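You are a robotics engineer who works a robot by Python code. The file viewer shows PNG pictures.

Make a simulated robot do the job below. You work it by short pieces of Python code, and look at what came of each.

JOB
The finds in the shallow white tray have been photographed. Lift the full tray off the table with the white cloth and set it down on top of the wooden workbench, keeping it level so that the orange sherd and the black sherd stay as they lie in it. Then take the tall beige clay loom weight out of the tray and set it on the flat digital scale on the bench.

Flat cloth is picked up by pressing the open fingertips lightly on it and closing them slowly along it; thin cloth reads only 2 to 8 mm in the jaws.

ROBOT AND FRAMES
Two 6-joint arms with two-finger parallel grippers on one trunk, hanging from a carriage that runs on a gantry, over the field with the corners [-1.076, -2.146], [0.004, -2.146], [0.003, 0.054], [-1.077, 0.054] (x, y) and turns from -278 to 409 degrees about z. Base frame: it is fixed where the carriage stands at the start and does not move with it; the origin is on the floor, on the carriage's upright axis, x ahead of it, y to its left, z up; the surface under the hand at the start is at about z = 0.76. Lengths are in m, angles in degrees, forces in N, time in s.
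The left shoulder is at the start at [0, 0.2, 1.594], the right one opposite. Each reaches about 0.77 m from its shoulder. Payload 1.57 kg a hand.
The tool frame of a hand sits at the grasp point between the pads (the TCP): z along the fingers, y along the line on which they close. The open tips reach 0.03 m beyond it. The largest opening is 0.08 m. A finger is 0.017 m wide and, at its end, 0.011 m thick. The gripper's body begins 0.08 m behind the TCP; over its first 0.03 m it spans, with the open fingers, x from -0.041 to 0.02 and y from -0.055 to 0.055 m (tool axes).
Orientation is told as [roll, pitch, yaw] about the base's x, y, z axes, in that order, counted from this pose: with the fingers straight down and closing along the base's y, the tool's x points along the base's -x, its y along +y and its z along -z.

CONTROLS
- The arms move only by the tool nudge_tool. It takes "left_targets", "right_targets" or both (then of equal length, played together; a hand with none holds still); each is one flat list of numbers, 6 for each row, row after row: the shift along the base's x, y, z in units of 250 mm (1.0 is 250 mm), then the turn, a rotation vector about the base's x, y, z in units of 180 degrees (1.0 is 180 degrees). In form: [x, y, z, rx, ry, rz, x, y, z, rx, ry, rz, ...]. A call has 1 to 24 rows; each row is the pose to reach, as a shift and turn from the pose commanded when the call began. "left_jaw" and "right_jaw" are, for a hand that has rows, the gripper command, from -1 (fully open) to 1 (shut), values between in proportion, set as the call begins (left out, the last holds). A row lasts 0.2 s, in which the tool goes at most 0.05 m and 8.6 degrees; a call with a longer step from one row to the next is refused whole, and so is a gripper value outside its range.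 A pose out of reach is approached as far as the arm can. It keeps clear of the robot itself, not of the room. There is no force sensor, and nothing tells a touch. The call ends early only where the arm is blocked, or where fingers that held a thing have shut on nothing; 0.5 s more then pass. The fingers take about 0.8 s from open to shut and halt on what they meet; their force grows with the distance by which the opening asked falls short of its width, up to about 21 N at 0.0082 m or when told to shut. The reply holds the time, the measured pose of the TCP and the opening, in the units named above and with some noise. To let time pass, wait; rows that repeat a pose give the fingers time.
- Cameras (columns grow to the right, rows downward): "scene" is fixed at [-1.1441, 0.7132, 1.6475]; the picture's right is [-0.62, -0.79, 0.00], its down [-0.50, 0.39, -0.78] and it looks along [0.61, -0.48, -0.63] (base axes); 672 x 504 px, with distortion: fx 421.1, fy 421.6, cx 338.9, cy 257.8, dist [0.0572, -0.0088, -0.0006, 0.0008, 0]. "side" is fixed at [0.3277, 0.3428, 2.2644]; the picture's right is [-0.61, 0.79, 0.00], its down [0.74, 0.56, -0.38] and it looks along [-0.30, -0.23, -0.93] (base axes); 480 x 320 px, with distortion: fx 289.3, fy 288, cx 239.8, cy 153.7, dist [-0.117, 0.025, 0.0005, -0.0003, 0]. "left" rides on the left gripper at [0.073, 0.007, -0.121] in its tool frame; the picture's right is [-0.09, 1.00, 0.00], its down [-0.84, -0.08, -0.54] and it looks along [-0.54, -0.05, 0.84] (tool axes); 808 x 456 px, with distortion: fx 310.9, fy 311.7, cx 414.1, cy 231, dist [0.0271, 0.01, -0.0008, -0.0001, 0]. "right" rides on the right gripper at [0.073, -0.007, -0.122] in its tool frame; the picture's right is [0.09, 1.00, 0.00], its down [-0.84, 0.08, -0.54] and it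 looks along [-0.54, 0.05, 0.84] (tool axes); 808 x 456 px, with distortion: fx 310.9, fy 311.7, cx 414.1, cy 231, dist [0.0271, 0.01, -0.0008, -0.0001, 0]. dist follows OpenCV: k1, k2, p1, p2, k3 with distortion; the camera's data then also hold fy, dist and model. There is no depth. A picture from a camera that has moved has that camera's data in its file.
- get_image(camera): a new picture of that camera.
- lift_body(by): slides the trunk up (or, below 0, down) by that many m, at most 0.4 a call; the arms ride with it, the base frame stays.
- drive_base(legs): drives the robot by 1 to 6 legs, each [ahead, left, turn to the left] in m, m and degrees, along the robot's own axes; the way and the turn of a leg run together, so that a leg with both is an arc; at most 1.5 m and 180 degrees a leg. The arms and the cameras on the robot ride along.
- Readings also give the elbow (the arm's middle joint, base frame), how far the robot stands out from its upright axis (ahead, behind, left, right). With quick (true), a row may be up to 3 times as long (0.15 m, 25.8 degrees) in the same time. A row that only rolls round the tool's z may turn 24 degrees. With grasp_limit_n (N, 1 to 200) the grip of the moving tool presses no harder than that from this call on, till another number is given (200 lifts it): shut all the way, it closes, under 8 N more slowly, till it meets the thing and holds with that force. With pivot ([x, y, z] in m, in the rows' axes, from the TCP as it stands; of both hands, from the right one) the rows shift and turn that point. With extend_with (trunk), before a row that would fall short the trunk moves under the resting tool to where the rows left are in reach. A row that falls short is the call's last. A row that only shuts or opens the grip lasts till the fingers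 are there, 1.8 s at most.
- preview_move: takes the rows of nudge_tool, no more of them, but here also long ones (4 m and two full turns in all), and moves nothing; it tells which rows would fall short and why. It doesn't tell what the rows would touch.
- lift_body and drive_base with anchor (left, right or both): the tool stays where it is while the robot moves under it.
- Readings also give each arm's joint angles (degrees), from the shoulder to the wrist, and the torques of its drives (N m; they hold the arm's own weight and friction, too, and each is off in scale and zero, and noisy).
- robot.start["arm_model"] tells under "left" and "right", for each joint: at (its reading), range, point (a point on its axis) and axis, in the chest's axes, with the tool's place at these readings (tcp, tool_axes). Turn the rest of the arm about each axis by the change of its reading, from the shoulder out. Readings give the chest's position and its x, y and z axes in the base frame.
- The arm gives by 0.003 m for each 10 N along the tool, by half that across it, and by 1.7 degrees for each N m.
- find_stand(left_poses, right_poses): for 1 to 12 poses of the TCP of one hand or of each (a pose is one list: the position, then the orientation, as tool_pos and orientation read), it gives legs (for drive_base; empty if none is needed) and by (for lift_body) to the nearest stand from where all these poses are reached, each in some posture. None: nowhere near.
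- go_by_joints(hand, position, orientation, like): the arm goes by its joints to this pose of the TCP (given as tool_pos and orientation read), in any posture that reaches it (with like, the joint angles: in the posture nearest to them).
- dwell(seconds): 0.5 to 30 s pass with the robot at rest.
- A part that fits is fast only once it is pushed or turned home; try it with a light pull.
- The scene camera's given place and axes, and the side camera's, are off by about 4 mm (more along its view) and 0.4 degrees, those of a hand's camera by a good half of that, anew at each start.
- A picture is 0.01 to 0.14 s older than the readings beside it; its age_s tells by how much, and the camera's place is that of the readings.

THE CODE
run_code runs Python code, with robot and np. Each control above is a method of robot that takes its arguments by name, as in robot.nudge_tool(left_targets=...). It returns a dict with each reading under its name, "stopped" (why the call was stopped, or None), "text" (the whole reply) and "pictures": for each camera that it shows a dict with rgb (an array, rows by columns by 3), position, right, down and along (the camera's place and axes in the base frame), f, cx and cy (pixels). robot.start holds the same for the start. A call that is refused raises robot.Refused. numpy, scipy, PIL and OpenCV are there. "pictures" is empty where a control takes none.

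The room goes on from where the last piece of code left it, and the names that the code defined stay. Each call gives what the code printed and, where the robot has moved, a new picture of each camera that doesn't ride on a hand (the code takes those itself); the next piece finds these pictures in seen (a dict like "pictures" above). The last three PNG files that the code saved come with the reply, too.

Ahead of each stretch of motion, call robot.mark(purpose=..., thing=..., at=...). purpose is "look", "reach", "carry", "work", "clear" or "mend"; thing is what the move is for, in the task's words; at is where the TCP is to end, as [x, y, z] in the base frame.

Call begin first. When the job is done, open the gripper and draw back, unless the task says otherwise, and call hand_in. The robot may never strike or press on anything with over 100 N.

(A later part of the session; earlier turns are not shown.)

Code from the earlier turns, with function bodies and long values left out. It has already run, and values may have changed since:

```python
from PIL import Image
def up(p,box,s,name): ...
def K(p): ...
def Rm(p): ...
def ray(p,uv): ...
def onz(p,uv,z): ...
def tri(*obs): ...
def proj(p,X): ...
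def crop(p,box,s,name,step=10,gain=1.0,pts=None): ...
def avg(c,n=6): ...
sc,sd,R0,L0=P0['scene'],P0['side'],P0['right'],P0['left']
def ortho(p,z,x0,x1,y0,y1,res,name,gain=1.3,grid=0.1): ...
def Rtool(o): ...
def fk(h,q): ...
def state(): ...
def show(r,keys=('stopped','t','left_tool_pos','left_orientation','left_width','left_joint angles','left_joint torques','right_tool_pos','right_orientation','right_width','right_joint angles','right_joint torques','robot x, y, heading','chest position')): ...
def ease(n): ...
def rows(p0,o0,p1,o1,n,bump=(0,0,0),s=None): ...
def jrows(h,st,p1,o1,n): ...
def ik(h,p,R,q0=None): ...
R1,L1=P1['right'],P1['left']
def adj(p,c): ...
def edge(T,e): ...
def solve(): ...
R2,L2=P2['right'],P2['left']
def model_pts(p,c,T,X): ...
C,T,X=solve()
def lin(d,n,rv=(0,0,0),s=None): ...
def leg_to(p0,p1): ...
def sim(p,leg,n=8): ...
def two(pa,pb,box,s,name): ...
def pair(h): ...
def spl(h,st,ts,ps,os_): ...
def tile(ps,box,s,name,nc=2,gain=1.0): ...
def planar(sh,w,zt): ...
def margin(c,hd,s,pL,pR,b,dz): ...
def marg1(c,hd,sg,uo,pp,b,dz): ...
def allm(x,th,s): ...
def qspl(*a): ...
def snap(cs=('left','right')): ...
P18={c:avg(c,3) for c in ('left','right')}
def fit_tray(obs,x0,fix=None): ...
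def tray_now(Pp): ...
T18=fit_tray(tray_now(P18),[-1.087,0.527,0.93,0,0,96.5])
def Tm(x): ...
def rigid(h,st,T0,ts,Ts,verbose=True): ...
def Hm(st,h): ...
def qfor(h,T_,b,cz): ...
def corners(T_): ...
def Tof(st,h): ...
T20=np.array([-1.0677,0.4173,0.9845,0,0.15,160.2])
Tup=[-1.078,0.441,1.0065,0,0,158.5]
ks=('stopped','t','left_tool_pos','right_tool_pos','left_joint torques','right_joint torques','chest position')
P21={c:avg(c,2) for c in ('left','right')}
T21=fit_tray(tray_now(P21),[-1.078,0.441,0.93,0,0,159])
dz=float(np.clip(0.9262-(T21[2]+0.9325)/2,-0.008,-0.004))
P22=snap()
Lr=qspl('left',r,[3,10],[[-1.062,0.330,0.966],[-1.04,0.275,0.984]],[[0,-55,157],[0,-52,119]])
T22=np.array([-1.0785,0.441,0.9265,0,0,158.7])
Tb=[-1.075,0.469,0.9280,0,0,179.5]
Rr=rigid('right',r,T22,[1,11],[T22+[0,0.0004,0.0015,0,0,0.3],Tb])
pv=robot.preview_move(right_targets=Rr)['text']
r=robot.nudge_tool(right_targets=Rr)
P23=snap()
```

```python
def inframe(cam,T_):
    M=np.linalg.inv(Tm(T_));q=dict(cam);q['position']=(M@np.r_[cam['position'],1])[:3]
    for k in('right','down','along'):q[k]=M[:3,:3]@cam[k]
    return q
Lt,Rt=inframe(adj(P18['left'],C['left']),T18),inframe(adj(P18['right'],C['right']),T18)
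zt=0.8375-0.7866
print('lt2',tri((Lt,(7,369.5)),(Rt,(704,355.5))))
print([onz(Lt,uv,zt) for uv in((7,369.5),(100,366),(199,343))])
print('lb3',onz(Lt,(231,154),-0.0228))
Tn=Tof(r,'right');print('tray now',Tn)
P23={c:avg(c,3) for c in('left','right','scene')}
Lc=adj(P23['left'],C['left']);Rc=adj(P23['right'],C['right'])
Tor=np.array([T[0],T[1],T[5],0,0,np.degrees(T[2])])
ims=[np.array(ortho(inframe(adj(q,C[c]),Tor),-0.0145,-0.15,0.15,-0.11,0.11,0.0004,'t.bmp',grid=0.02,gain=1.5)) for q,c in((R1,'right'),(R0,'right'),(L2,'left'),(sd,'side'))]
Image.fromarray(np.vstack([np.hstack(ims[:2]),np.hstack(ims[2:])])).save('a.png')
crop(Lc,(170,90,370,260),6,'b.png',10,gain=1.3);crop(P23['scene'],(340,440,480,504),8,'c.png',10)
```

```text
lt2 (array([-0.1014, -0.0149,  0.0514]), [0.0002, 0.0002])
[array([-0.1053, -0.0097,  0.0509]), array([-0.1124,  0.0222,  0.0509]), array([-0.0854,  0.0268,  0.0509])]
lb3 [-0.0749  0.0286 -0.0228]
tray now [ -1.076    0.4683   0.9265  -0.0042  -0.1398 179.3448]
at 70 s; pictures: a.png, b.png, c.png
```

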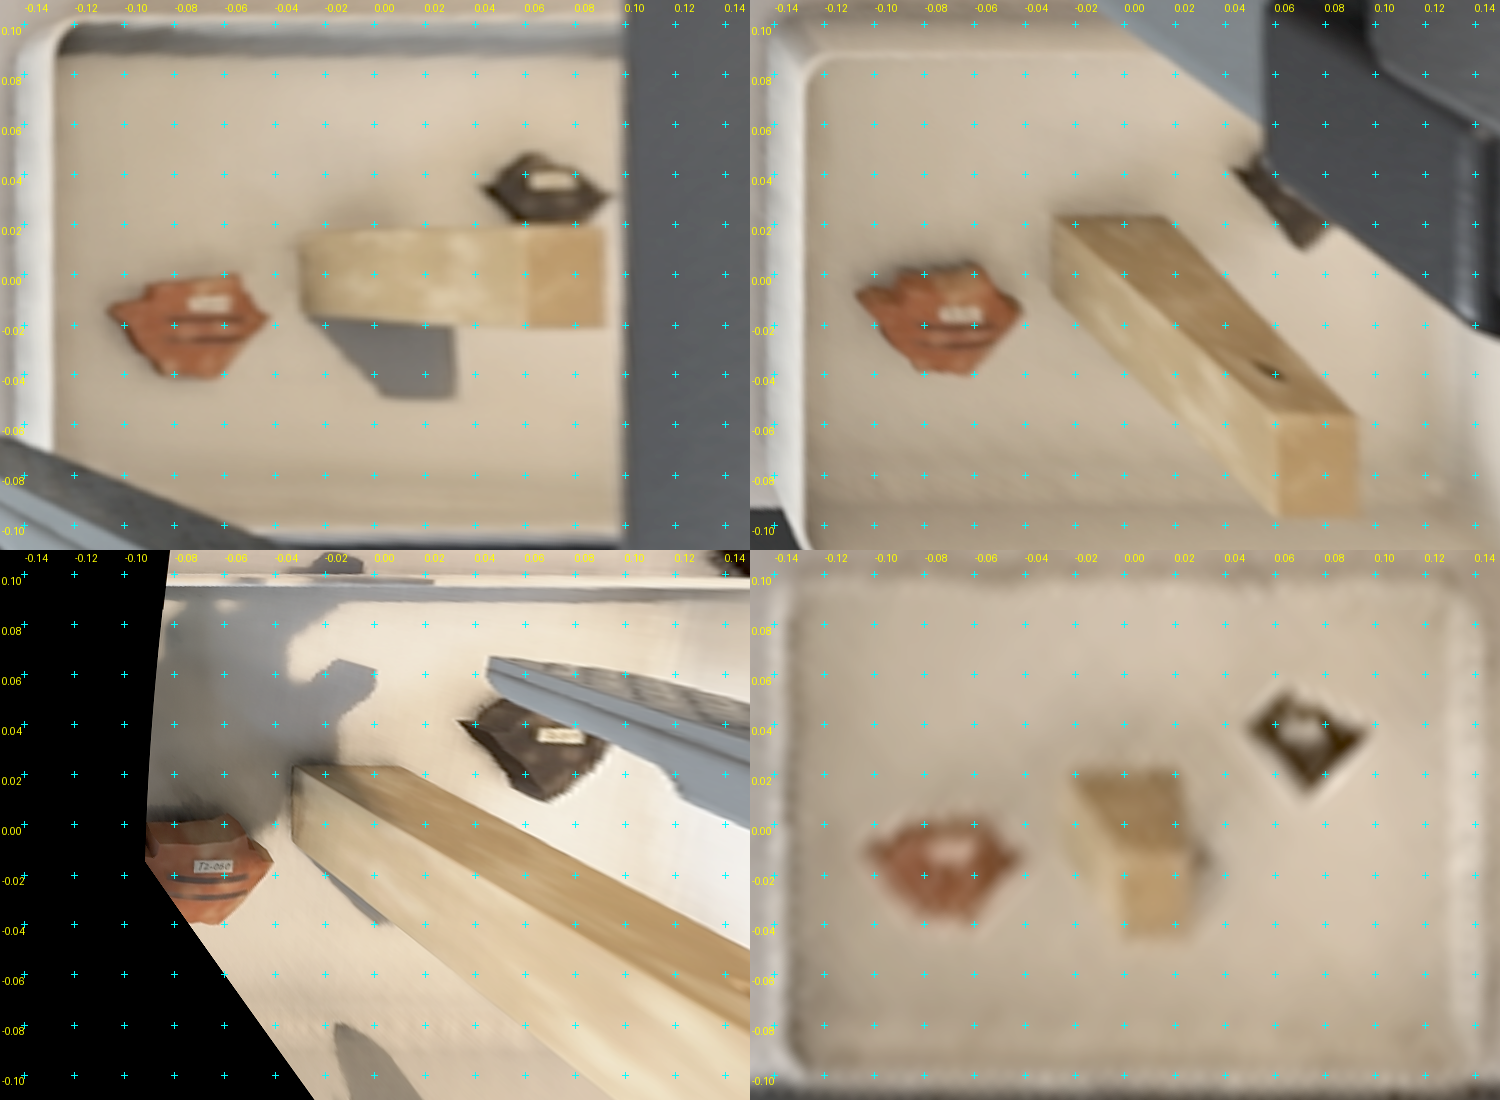

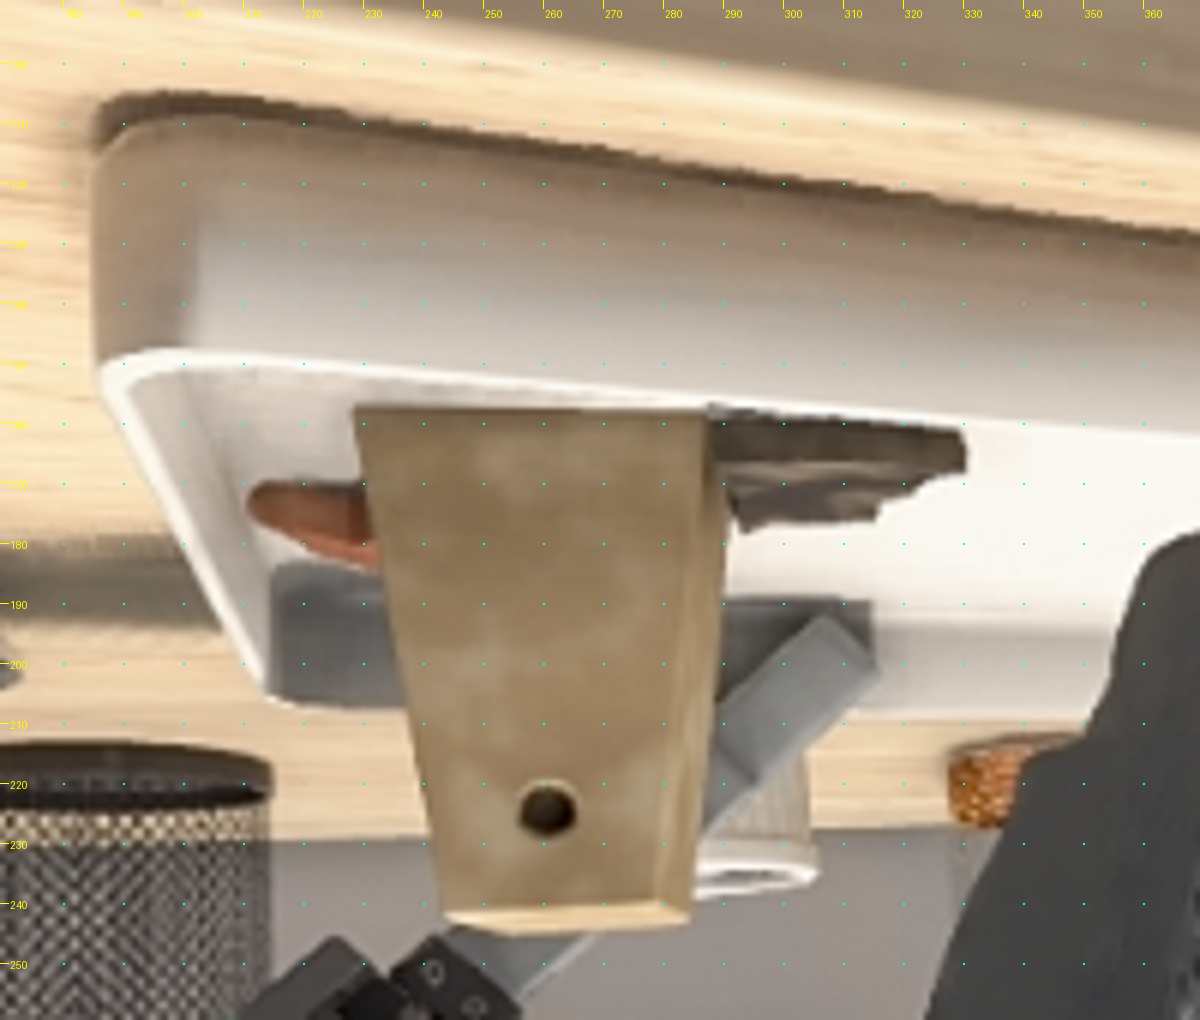

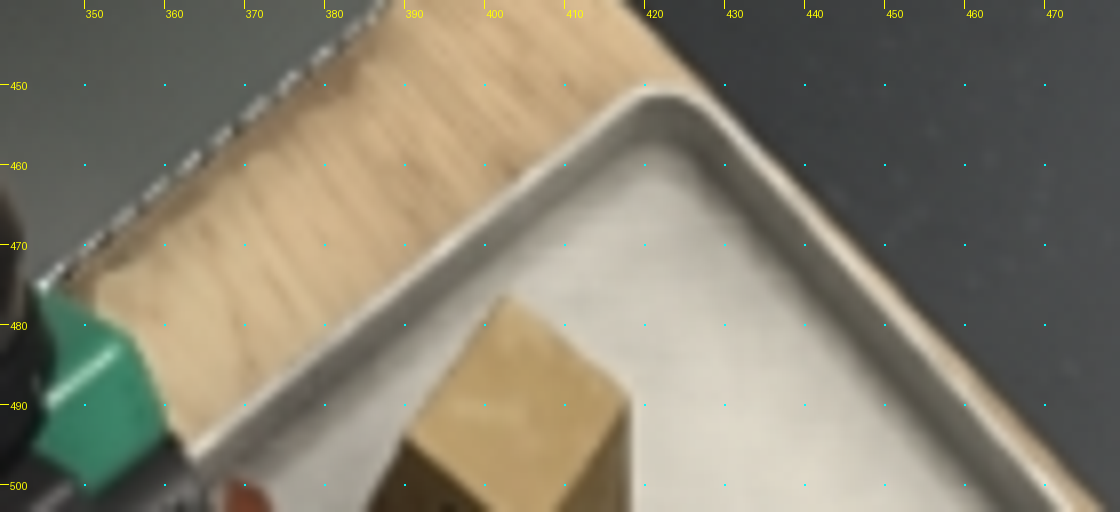

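```python
scn=adj(P23['scene'],C['scene'])
a1=tri((Lc,(243,241.3)),(scn,(402.5,476)));a3=tri((Lc,(278.7,239.6)),(scn,(418.3,488.7)));a2=tri((Rc,(704,355.5)),(scn,(390,493.7)));a4=tri((Lc,(284.7,242.5)),(Rc,(650,340)))
print(a1,a2,a3,a4)
lc=(a1[0]+a2[0]+a3[0]+a4[0])/4;d=(a3[0]-a1[0])+(a4[0]-a2[0]);print(lc,np.degrees(np.arctan2(d[1],d[0])))
s1,s2,s3=[onz(scn,uv,0.978) for uv in((402.5,476),(390,493.7),(418.3,488.7))];print((s2+s3)/2,np.degrees(np.arctan2(*(s3-s1)[1::-1])),np.degrees(np.arctan2(*(s2-s1)[1::-1]))+90)
def qat(h,p,o,cz,b=None):
    b=b or [-0.642,0.048,157.0]
    M=np.eye(4);M[:3,:3]=Rtool(o);M[:3,3]=p;M=np.linalg.inv(Tm([b[0],b[1],cz,0,0,b[2]]))@M;q,e=ik(h,M[:3,3],M[:3,:3]);return q[[0,1,3,4,5,6]].round(0).tolist(),e
for pit in(-35,-42,-50):
  for cz in(1.48,1.50,1.52):
    print(pit,cz,qat('right',[-0.975,0.462,0.957],[0,pit,190],cz),qat('right',[-0.975,0.462,0.995],[0,pit,175],cz),qat('right',[-0.805,0.51,0.97],[0,pit,150],cz),qat('right',[-0.805,0.51,1.0],[0,pit,150],cz))
```

```text
(array([-0.9687,  0.452 ,  0.9765]), [0.0, 0.0]) (array([-0.9743,  0.4836,  0.9775]), [0.0015, 0.0015]) (array([-0.9961,  0.4462,  0.9767]), [0.0002, 0.0002]) (array([-1.0029,  0.4751,  0.9778]), [0.0006, 0.0006])
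[-0.9855  0.4642  0.9771] -165.6911391129389
[-0.9858  0.4658  0.978 ] -167.79279774152417 191.26538359602603
-35 1.48 ([19.0, 24.0, 55.0, 31.0, -60.0, -63.0], 0.0) ([15.0, 17.0, 76.0, 20.0, -64.0, -37.0], 0.0) ([36.0, -4.0, 97.0, 18.0, -63.0, -33.0], 0.0) ([36.0, -4.0, 104.0, 17.0, -70.0, -30.0], 0.0)
-35 1.5 ([19.0, 27.0, 45.0, 34.0, -54.0, -68.0], 0.0) ([15.0, 18.0, 70.0, 21.0, -59.0, -39.0], 0.0) ([36.0, -3.0, 91.0, 19.0, -58.0, -35.0], 0.0) ([36.0, -4.0, 99.0, 18.0, -65.0, -32.0], 0.0)
-35 1.52 ([19.0, 32.0, 31.0, 39.0, -46.0, -75.0], 0.0) ([15.0, 19.0, 64.0, 23.0, -54.0, -42.0], 0.0) ([36.0, -2.0, 85.0, 20.0, -53.0, -37.0], 0.0) ([36.0, -4.0, 94.0, 19.0, -60.0, -34.0], 0.0)
-42 1.48 ([21.0, 23.0, 54.0, 41.0, -56.0, -72.0], 0.0) ([17.0, 14.0, 77.0, 27.0, -57.0, -43.0], 0.0) ([38.0, -7.0, 96.0, 25.0, -54.0, -40.0], 0.0) ([38.0, -7.0, 104.0, 24.0, -61.0, -36.0], 0.0)
-42 1.5 ([21.0, 25.0, 43.0, 45.0, -51.0, -78.0], 0.0) ([17.0, 14.0, 71.0, 29.0, -52.0, -46.0], 0.0) ([38.0, -6.0, 90.0, 27.0, -50.0, -43.0], 0.0) ([38.0, -7.0, 98.0, 25.0, -56.0, -39.0], 0.0)
-42 1.52 ([21.0, 32.0, 25.0, 53.0, -43.0, -90.0], 0.0) ([17.0, 16.0, 64.0, 31.0, -48.0, -49.0], 0.0) ([38.0, -5.0, 84.0, 29.0, -45.0, -46.0], 0.0) ([38.0, -7.0, 93.0, 26.0, -52.0, -41.0], 0.0)
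-50 1.48 ([24.0, 22.0, 48.0, 54.0, -53.0, -85.0], 0.0) ([19.0, 11.0, 75.0, 38.0, -49.0, -52.0], 0.0) ([41.0, -9.0, 93.0, 38.0, -45.0, -52.0], 0.0) ([41.0, -11.0, 101.0, 34.0, -51.0, -47.0], 0.0)
-50 1.5 ([24.0, 26.0, 35.0, 60.0, -48.0, -95.0], 0.0) ([19.0, 12.0, 69.0, 41.0, -45.0, -57.0], 0.0) ([41.0, -8.0, 86.0, 41.0, -41.0, -57.0], 0.0) ([41.0, -10.0, 95.0, 36.0, -47.0, -50.0], 0.0)
-50 1.52 ([24.0, 34.0, 15.0, 72.0, -41.0, -111.0], 0.0052) ([19.0, 14.0, 61.0, 45.0, -41.0, -63.0], 0.0) ([41.0, -7.0, 80.0, 45.0, -38.0, -62.0], 0.0) ([41.0, -9.0, 90.0, 39.0, -43.0, -54.0], 0.0)
at 70 s; pictures: none, as the robot has not moved
```

```python
robot.mark(purpose='clear',thing='shallow white tray',at=[-1.018,0.567,1.05])
r=robot.nudge_tool(right_targets=lin([0,0,0.0015],2),right_jaw=0.3);show(r,ks+('right_width',))
assert r['right_width']>0.02
r=robot.lift_body(by=0.115);show(r,ks)
robot.mark(purpose='reach',thing='tall beige clay loom weight',at=[-0.9787,0.466,0.956])
Rr=spl('right',r,[7],[[-0.974,0.467,1.012]],[[0,-46,192]])
pv=robot.preview_move(right_targets=Rr)['text'];print(pv)
if 'every row is in reach' in pv:
    r=robot.nudge_tool(right_targets=Rr,right_jaw=-0.5);show(r)
P24=snap(('left','right','scene'))
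Image.fromarray(np.vstack([P24['left']['rgb'],P24['right']['rgb']])).save('h.png')
```

```text
stopped None
t 71.5
left_tool_pos [-1.0405, 0.2737, 0.9851]
right_tool_pos [-1.0174, 0.5679, 0.9346]
left_joint torques [-0.1, 9.57, -0.15, 4.31, 0.14, 0.82, 0.0]
right_joint torques [0.26, 11.78, -0.22, 4.62, 0.44, 0.15, 0.01]
chest position [-0.6418, 0.0477, 1.3853]
right_width 0.0279
stopped None
t 73.6
left_tool_pos [-1.0389, 0.2736, 1.0998]
right_tool_pos [-1.0168, 0.5679, 1.0486]
left_joint torques [-0.41, 9.28, -0.12, 4.68, 0.07, 0.72, 0.03]
right_joint torques [0.18, 11.91, -0.22, 4.69, 0.44, 0.15, 0.01]
chest position [-0.6424, 0.0483, 1.4982]
right [-1.0144  0.5623  1.0466] tip [-1.0309  0.5625  1.0201] [ 26.13  37.47  -0.    40.99  44.55 -52.15 -68.8 ]
right [-1.0083  0.5479  1.0413] tip [-1.0246  0.5476  1.0148] [ 25.9   34.24  -0.    45.98  43.9  -54.64 -68.52]
right [-1.      0.5282  1.0342] tip [-1.0161  0.5271  1.0075] [ 25.52  30.4   -0.    51.48  43.47 -57.47 -68.8 ]
right [-0.9908  0.5067  1.0264] tip [-1.0067  0.5049  0.9996] [ 25.02  26.68  -0.    56.35  43.31 -60.02 -69.59]
right [-0.9825  0.487   1.0193] tip [-0.9981  0.4845  0.9924] [ 24.49  23.55   0.    60.1   43.31 -62.   -70.58]
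right [-0.9764  0.4726  1.014 ] tip [-0.9918  0.4695  0.9871] [ 24.05  21.39  -0.    62.49  43.37 -63.26 -71.41]
right [-0.974  0.467  1.012] tip [-0.9893  0.4637  0.985 ] [ 23.86  20.59  -0.    63.35  43.39 -63.71 -71.75]
right hand would fall short: row 3, 4, 5, 6, 7 (row 3: joint 5 at its end (1 is at the shoulder); short by 0.02 m and 2.0 degrees; another posture of the arm reaches the last pose; with extend_with the robot looks for a place from which the rows are in reach)
at 74 s; pictures: scene, side, h.png
```

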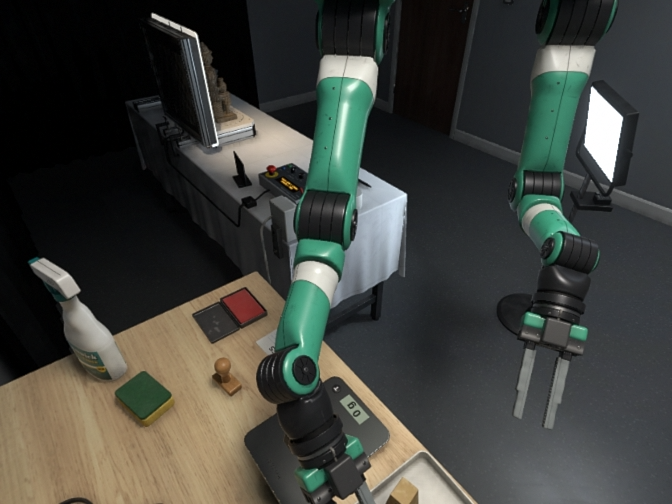

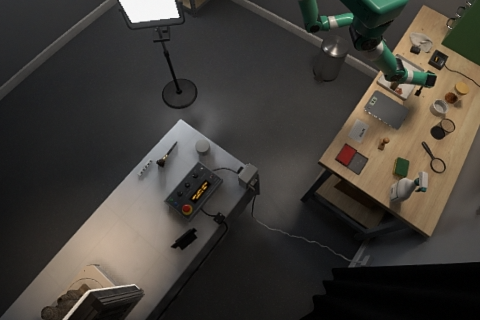

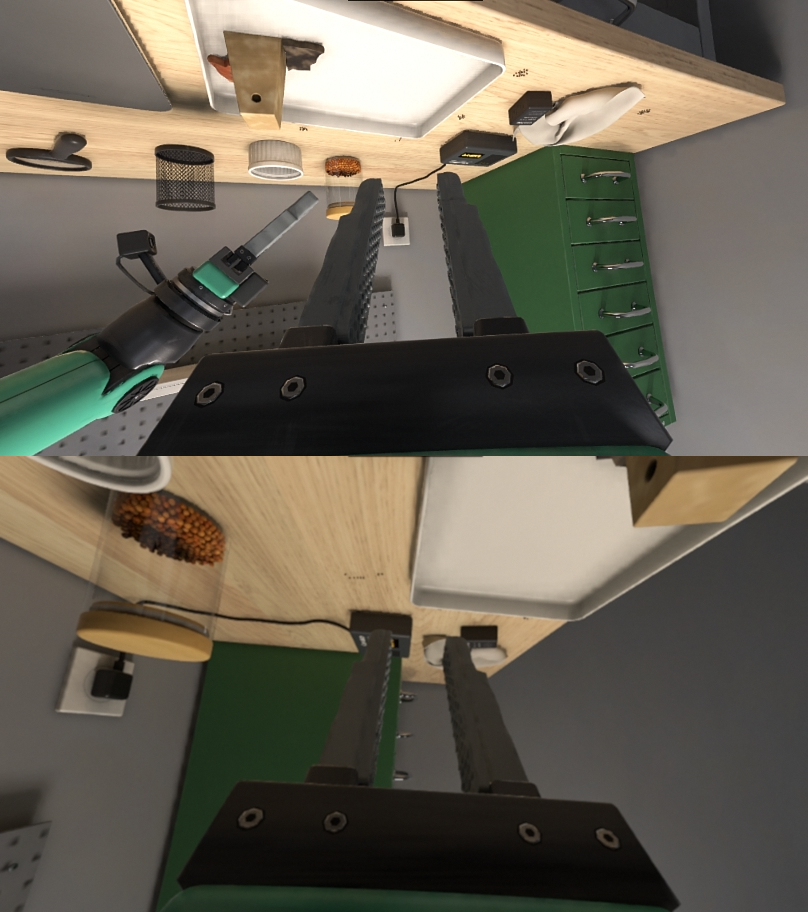

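```python
robot.mark(purpose='reach',thing='tall beige clay loom weight',at=[-0.9787,0.466,0.956])
Rr=spl('right',r,[6,8,11],[[-0.976,0.467,1.016],[-0.977,0.4655,0.988],[-0.9787,0.466,0.956]],[[0,-50,177],[0,-50,184],[0,-48,192]])
pv=robot.preview_move(right_targets=Rr)['text'];print(pv)
if 'every row is in reach' in pv:
    r=robot.nudge_tool(right_targets=Rr,right_jaw=-0.6);show(r)
P25=snap(('left','right','scene'))
Image.fromarray(np.vstack([P25['left']['rgb'],P25['right']['rgb']])).save('h.png')
```

```text
right [-1.0138  0.5606  1.0474] tip [-1.0303  0.5611  1.0209] [ 25.9   35.94  -0.    43.93  43.7  -52.32 -66.76]
right [-1.0062  0.5423  1.0439] tip [-1.023   0.5428  1.0176] [ 25.04  29.94   0.    53.81  41.74 -54.2  -62.65]
right [-0.9964  0.5184  1.0386] tip [-1.0134  0.5191  1.0125] [ 23.77  23.47  -0.    63.21  40.21 -55.04 -59.03]
right [-0.9866  0.4943  1.032 ] tip [-1.0038  0.4951  1.006 ] [ 22.3   17.76  -0.    70.26  39.24 -54.56 -56.48]
right [-0.979   0.4753  1.0243] tip [-0.9964  0.4762  0.9984] [ 20.96  13.71  -0.    74.08  38.91 -53.12 -55.27]
right [-0.976  0.467  1.016] tip [-0.9935  0.4679  0.9902] [ 20.29  12.27  -0.    73.99  39.41 -51.34 -55.8 ]
right [-0.9764  0.4659  1.0029] tip [-0.9939  0.466   0.9771] [ 21.18  14.09   0.    68.13  43.41 -50.71 -62.7 ]
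right [-0.977   0.4655  0.988 ] tip [-0.9945  0.4643  0.9622] [ 22.53  17.49  -0.    59.18  48.77 -50.83 -72.81]
right [-0.9777  0.4656  0.9743] tip [-0.9948  0.4634  0.9483] [ 23.33  21.44   0.    49.59  52.62 -50.49 -81.39]
right [-0.9784  0.4659  0.9616] tip [-0.9949  0.4628  0.9353] [ 23.8   26.62  -0.    37.77  56.17 -49.45 -90.2 ]
right [-0.9787  0.466   0.956 ] tip [-0.9949  0.4625  0.9296] [ 23.94  30.04  -0.    30.06  58.57 -48.27 -95.49]
every row is in reach
stopped None
t 76.3
left_tool_pos [-1.0389, 0.2736, 1.1001]
left_orientation [0.4, -52.0, 118.5]
left_width 0.0281
left_joint angles [-24.5, 14.4, 0.0, 89.8, 13.1, -53.6, -16.5]
left_joint torques [-0.09, 10.18, -0.1, 4.24, 0.17, 0.73, -0.04]
right_tool_pos [-0.9784, 0.4644, 0.9575]
right_orientation [0.1, -47.8, -168.3]
right_width 0.0635
right_joint angles [23.7, 28.8, 0.0, 32.9, 57.3, -48.8, -93.3]
right_joint torques [-0.16, 9.98, -0.22, 4.08, 0.47, -0.01, 0.0]
robot x, y, heading [-0.6403, 0.0477, 157.1]
chest position [-0.6424, 0.0483, 1.4983]
at 76 s; pictures: scene, side, h.png
```

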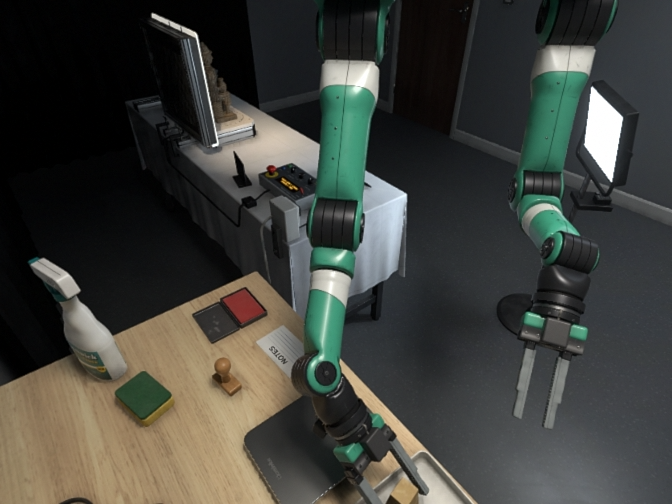

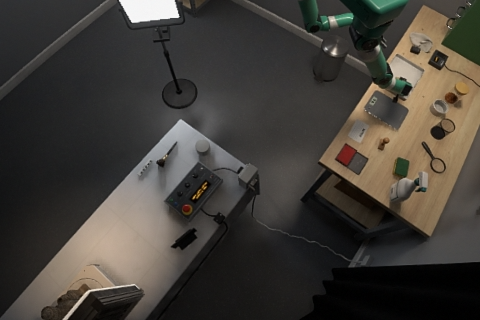

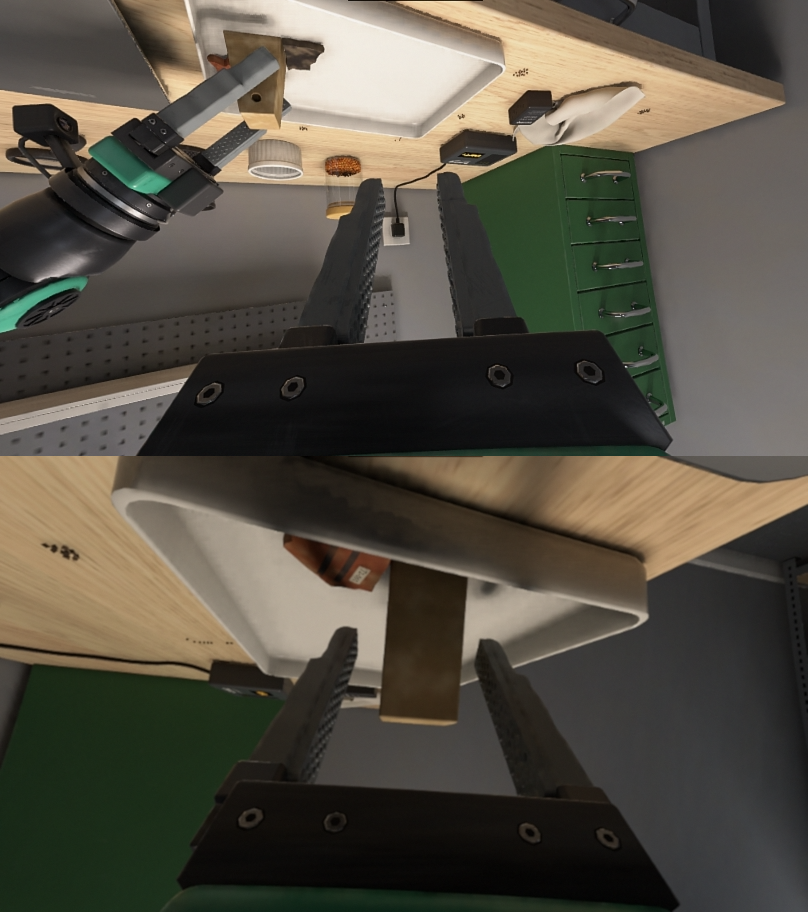

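```python
r=robot.nudge_tool(right_targets=lin([0.0003,-0.0015,0],2)+lin([0.0003,-0.0015,0],1)*2,right_jaw=1,grasp_limit_n=16);show(r,ks+('right_width',));rl=r
assert 0.028<r['right_width']<0.036
robot.mark(purpose='carry',thing='tall beige clay loom weight',at=[-0.802,0.51,0.9705])
r=robot.lift_body(by=0.022);show(r,ks+('right_width',))
Rr=spl('right',r,[3,8,11],[[-0.968,0.467,1.0],[-0.825,0.504,1.002],[-0.802,0.51,0.979]],[[0,-47.9,184],[0,-47.9,166],[0,-47.9,165]])
pv=robot.preview_move(right_targets=Rr)['text'];print(pv)
if 'every row is in reach' in pv and r['right_width']>0.028:
    r=robot.nudge_tool(right_targets=Rr);show(r)
P26=snap(('left','right','scene'))
Image.fromarray(np.vstack([P26['left']['rgb'],P26['right']['rgb']])).save('h.png')
```

```text
stopped None
t 78.2
left_tool_pos [-1.039, 0.2738, 1.1002]
right_tool_pos [-0.9782, 0.4619, 0.9567]
left_joint torques [-0.09, 9.59, -0.09, 4.38, 0.14, 0.86, 0.0]
right_joint torques [0.14, 9.25, -0.28, 3.88, 0.55, -0.18, -0.05]
chest position [-0.6425, 0.0484, 1.4983]
right_width 0.0338
stopped None
t 79.2
left_tool_pos [-1.0388, 0.2734, 1.1213]
right_tool_pos [-0.9798, 0.4627, 0.9782]
left_joint torques [-0.05, 9.88, -0.14, 4.67, 0.09, 0.75, 0.03]
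right_joint torques [0.42, 10.13, -0.2, 4.49, 0.67, -0.16, 0.0]
chest position [-0.6421, 0.0484, 1.5219]
right_width 0.0339
right [-0.9782  0.4633  0.9837] tip [-0.9945  0.4604  0.9573] [ 23.2   25.9   -0.    39.17  54.88 -49.15 -88.35]
right [-0.974   0.4649  0.994 ] tip [-0.9904  0.4628  0.9676] [ 23.07  21.11  -0.    50.35  50.28 -50.73 -79.37]
right [-0.968  0.467  1.   ] tip [-0.9845  0.4658  0.9736] [ 23.04  17.66   0.    57.5   47.25 -50.8  -73.06]
right [-0.9508  0.4718  1.0007] tip [-0.9674  0.4717  0.9743] [ 24.56  13.66   0.    63.77  45.25 -50.86 -69.1 ]
right [-0.9185  0.4802  1.0013] tip [-0.935   0.4814  0.9749] [ 28.42   8.24   0.    71.52  43.71 -52.07 -66.42]
right [-0.8805  0.4899  1.0017] tip [-0.8969  0.4924  0.9753] [ 33.9    3.25   0.    78.01  43.31 -53.84 -66.02]
right [-0.8462  0.4986  1.0019] tip [-0.8624  0.5021  0.9755] [ 39.71  -0.26  -0.    82.2   43.78 -55.87 -67.41]
right [-0.825  0.504  1.002] tip [-0.8411  0.508   0.9756] [ 43.81  -1.85   0.    84.01  44.45 -57.62 -69.21]
right [-0.8139  0.5069  0.996 ] tip [-0.8299  0.511   0.9696] [ 46.21  -2.02  -0.    82.69  45.66 -57.89 -72.01]
right [-0.8054  0.5091  0.985 ] tip [-0.8214  0.5134  0.9585] [ 48.09  -1.61  -0.    79.41  47.36 -57.01 -75.71]
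right [-0.802  0.51   0.979] tip [-0.818   0.5143  0.9526] [ 48.86  -1.27   0.    77.49  48.26 -56.4  -77.6 ]
right hand would fall short: row 7, 8, 9, 10, 11 (row 7: joint 5 at its end (1 is at the shoulder); short by 0.013 m and 1.0 degrees; another posture of the arm reaches the last pose; with extend_with the robot looks for a place from which the rows are in reach)
at 79 s; pictures: scene, side, h.png
```

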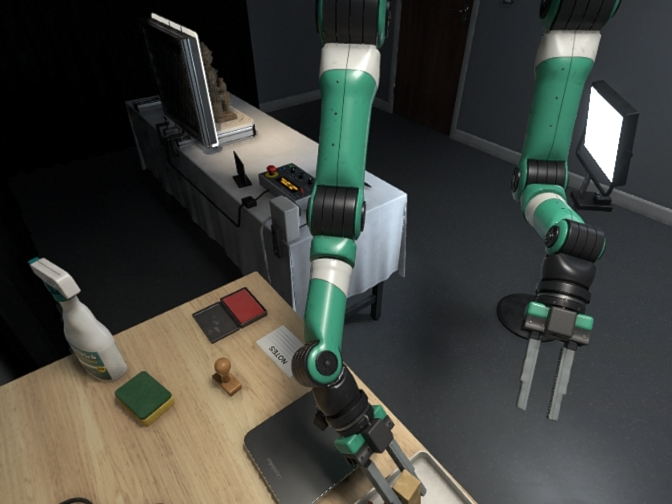

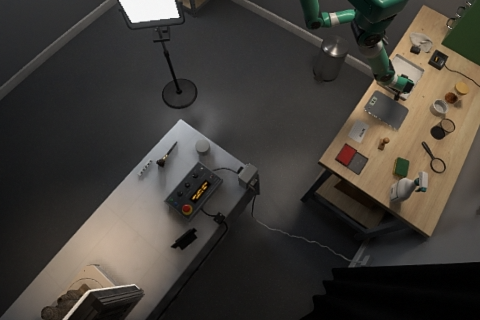

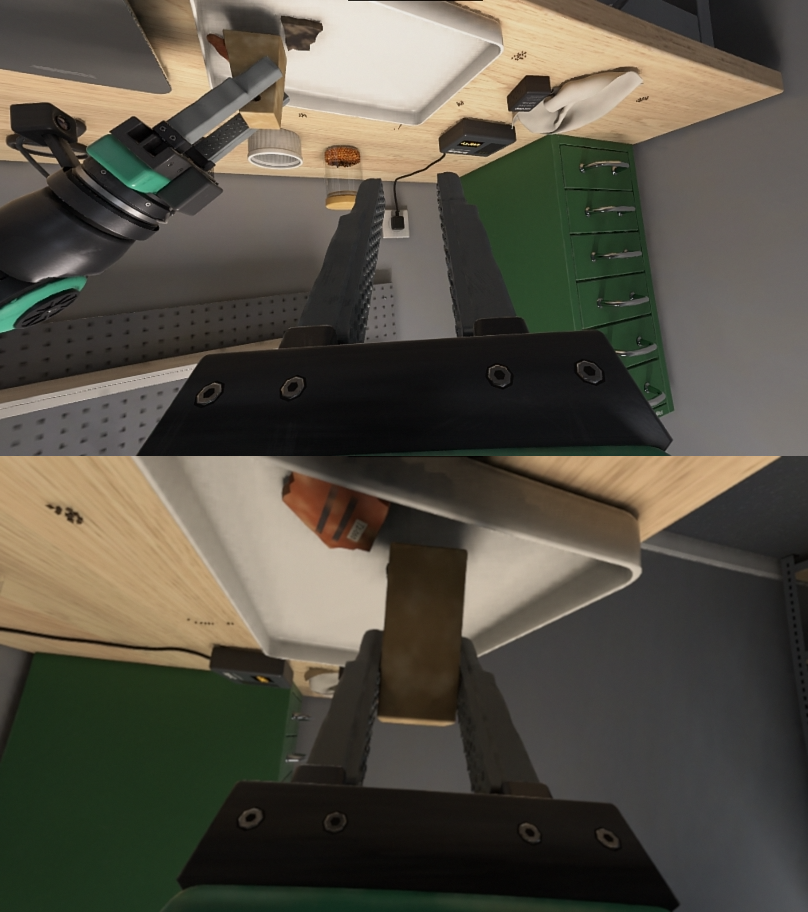

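```python
robot.mark(purpose='carry',thing='tall beige clay loom weight',at=[-0.803,0.508,0.970])
Rr=spl('right',r,[3,8,11],[[-0.968,0.467,1.0],[-0.825,0.502,1.002],[-0.803,0.508,0.977]],[[0.1,-47.8,183],[0.1,-47.8,153],[0.1,-47.8,149]])
pv=robot.preview_move(right_targets=Rr)['text'];print(pv)
assert 'every row is in reach' in pv
r=robot.nudge_tool(right_targets=Rr);show(r,ks+('right_width','right_orientation'))
r=robot.nudge_tool(right_targets=lin([0,0,0.9697-r['right_tool_pos'][2]],4));show(r,ks+('right_width','right_orientation'))
P27=snap(('left','right','scene'))
Image.fromarray(np.vstack([P27['left']['rgb'],P27['right']['rgb']])).save('h.png')
crop(P27['scene'],(230,360,480,504),5,'c.png',20)
```

```text
right [-0.9782  0.4633  0.9837] tip [-0.9945  0.4604  0.9572] [ 23.18  25.85  -0.    39.27  54.8  -49.14 -88.21]
right [-0.974   0.4649  0.994 ] tip [-0.9904  0.4629  0.9675] [ 22.96  20.93  -0.    50.71  50.   -50.58 -78.77]
right [-0.968  0.467  1.   ] tip [-0.9845  0.4661  0.9736] [ 22.74  17.19  -0.    58.31  46.58 -50.24 -71.57]
right [-0.9507  0.4716  1.0007] tip [-0.9672  0.4722  0.9743] [ 23.66  12.47   0.    65.56  43.54 -49.09 -65.36]
right [-0.9183  0.4795  1.0013] tip [-0.9346  0.4821  0.9748] [ 26.32   6.03  -0.    74.49  40.04 -48.04 -58.84]
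right [-0.8802  0.4886  1.0017] tip [-0.8961  0.4933  0.9752] [ 30.13  -0.06  -0.    82.    37.19 -46.88 -53.79]
right [-0.846   0.4968  1.0019] tip [-0.8612  0.5033  0.9755] [ 34.18  -4.62   0.    87.03  35.45 -45.88 -50.82]
right [-0.825  0.502  1.002] tip [-0.8397  0.5095  0.9756] [ 36.98  -7.02  -0.    89.47  34.74 -45.32 -49.59]
right [-0.8144  0.5049  0.9955] tip [-0.8288  0.5128  0.9691] [ 38.51  -7.74  -0.    88.55  35.41 -43.73 -50.45]
right [-0.8062  0.5071  0.9835] tip [-0.8205  0.5154  0.957 ] [ 39.73  -7.75   0.    85.48  37.23 -41.11 -52.86]
right [-0.803  0.508  0.977] tip [-0.8172  0.5165  0.9506] [ 40.23  -7.57  -0.    83.63  38.39 -39.75 -54.35]
every row is in reach
stopped None
t 81.7
left_tool_pos [-1.0389, 0.2735, 1.1217]
right_tool_pos [-0.8004, 0.509, 0.979]
left_joint torques [-0.22, 9.46, -0.07, 4.34, 0.11, 0.84, 0.02]
right_joint torques [0.27, 4.21, -0.22, 4.87, 0.47, 0.58, 0.02]
chest position [-0.6421, 0.0485, 1.5218]
right_width 0.0339
right_orientation [0.4, -48.0, 149.2]
stopped None
t 82.8
left_tool_pos [-1.0391, 0.2735, 1.1218]
right_tool_pos [-0.802, 0.5093, 0.9709]
left_joint torques [-0.18, 9.38, -0.07, 4.1, 0.16, 0.92, -0.03]
right_joint torques [0.96, 2.12, -0.16, 2.23, -0.55, 0.27, 0.02]
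chest position [-0.6422, 0.0484, 1.522]
right_width 0.0338
right_orientation [0.2, -47.9, 149.3]
at 83 s; pictures: scene, side, h.png, c.png
```

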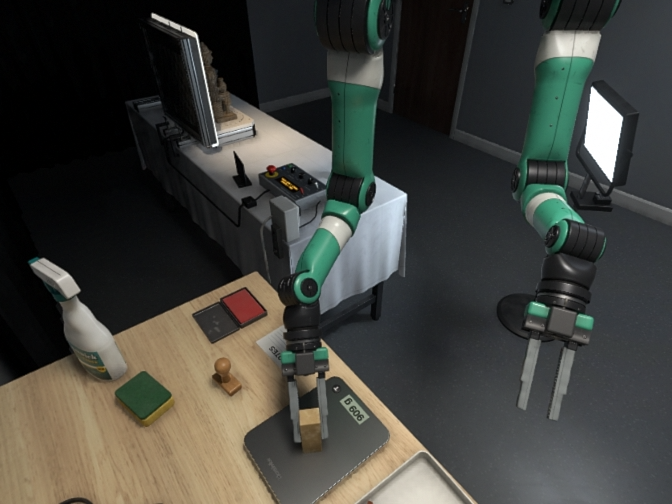

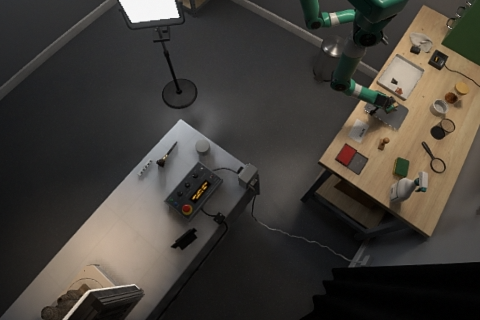

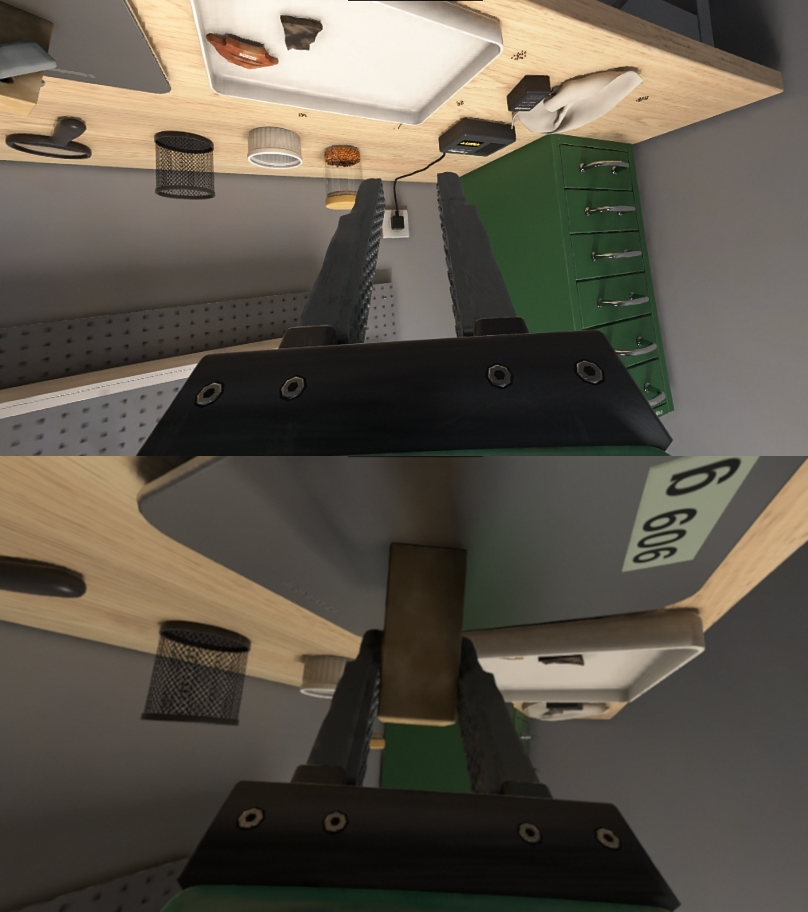

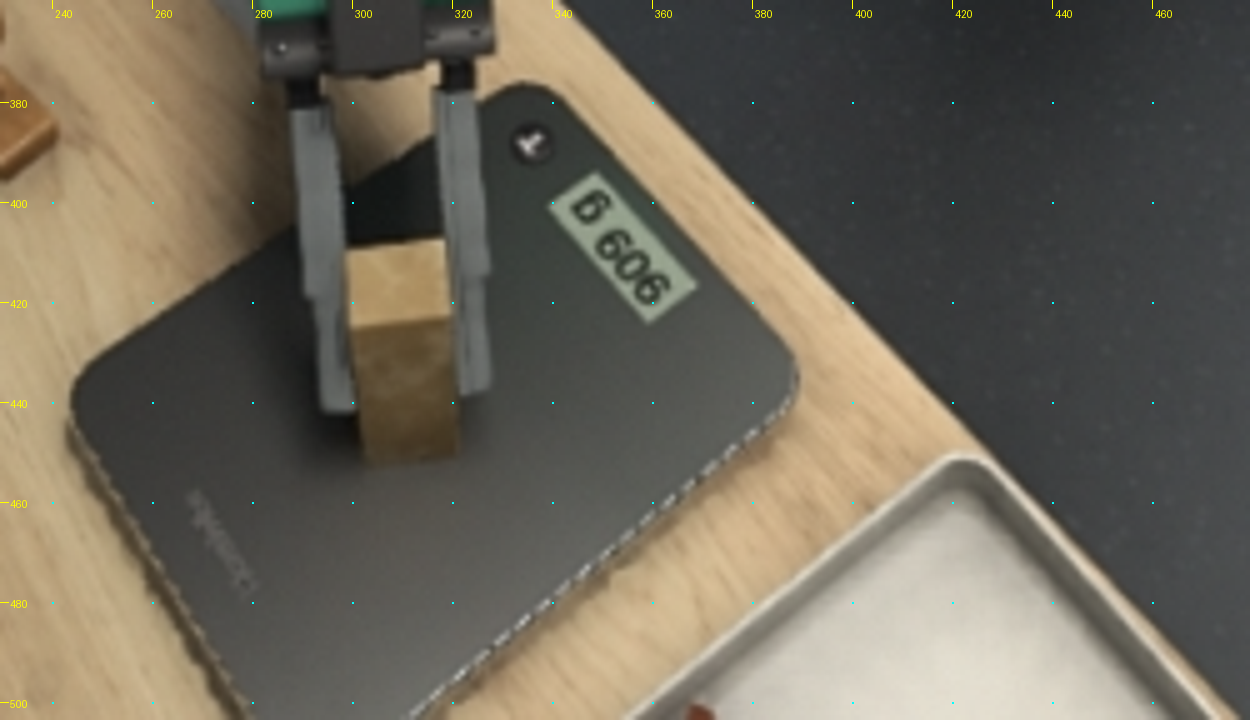

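```python
robot.mark(purpose='clear',thing='tall beige clay loom weight',at=[-0.80,0.50,1.035])
r=robot.nudge_tool(right_targets=lin([0,0,0.002],2),right_jaw=-0.6);show(r,ks+('right_width',))
P28={c:avg(c,4) for c in('left','right','scene','side')}
Lc=adj(P28['left'],C['left'])
crop(Lc,(180,0,520,140),4,'b.png',20)
ims=[np.array(ortho(inframe(adj(q,C[c]),Tn),-0.0145,-0.15,0.15,-0.11,0.11,0.0004,'t.bmp',grid=0.02,gain=1.5)) for q,c in((P28['left'],'left'),(P28['side'],'side'),(P26['right'],'right'),(P28['scene'],'scene'))]
Image.fromarray(np.vstack([np.hstack(ims[:2]),np.hstack(ims[2:])])).save('a.png')
crop(Lc,(195,0,340,80),9,'c.png',10,gain=1.6)
```

```text
stopped None
t 83.4
left_tool_pos [-1.039, 0.2736, 1.1217]
right_tool_pos [-0.8025, 0.5092, 0.9695]
left_joint torques [-0.16, 9.9, -0.07, 4.37, 0.16, 0.82, -0.02]
right_joint torques [0.43, 3.08, -0.19, 4.69, 0.38, 0.26, -0.04]
chest position [-0.6422, 0.0486, 1.5216]
right_width 0.0641
at 83 s; pictures: scene, side, b.png, a.png, c.png
```

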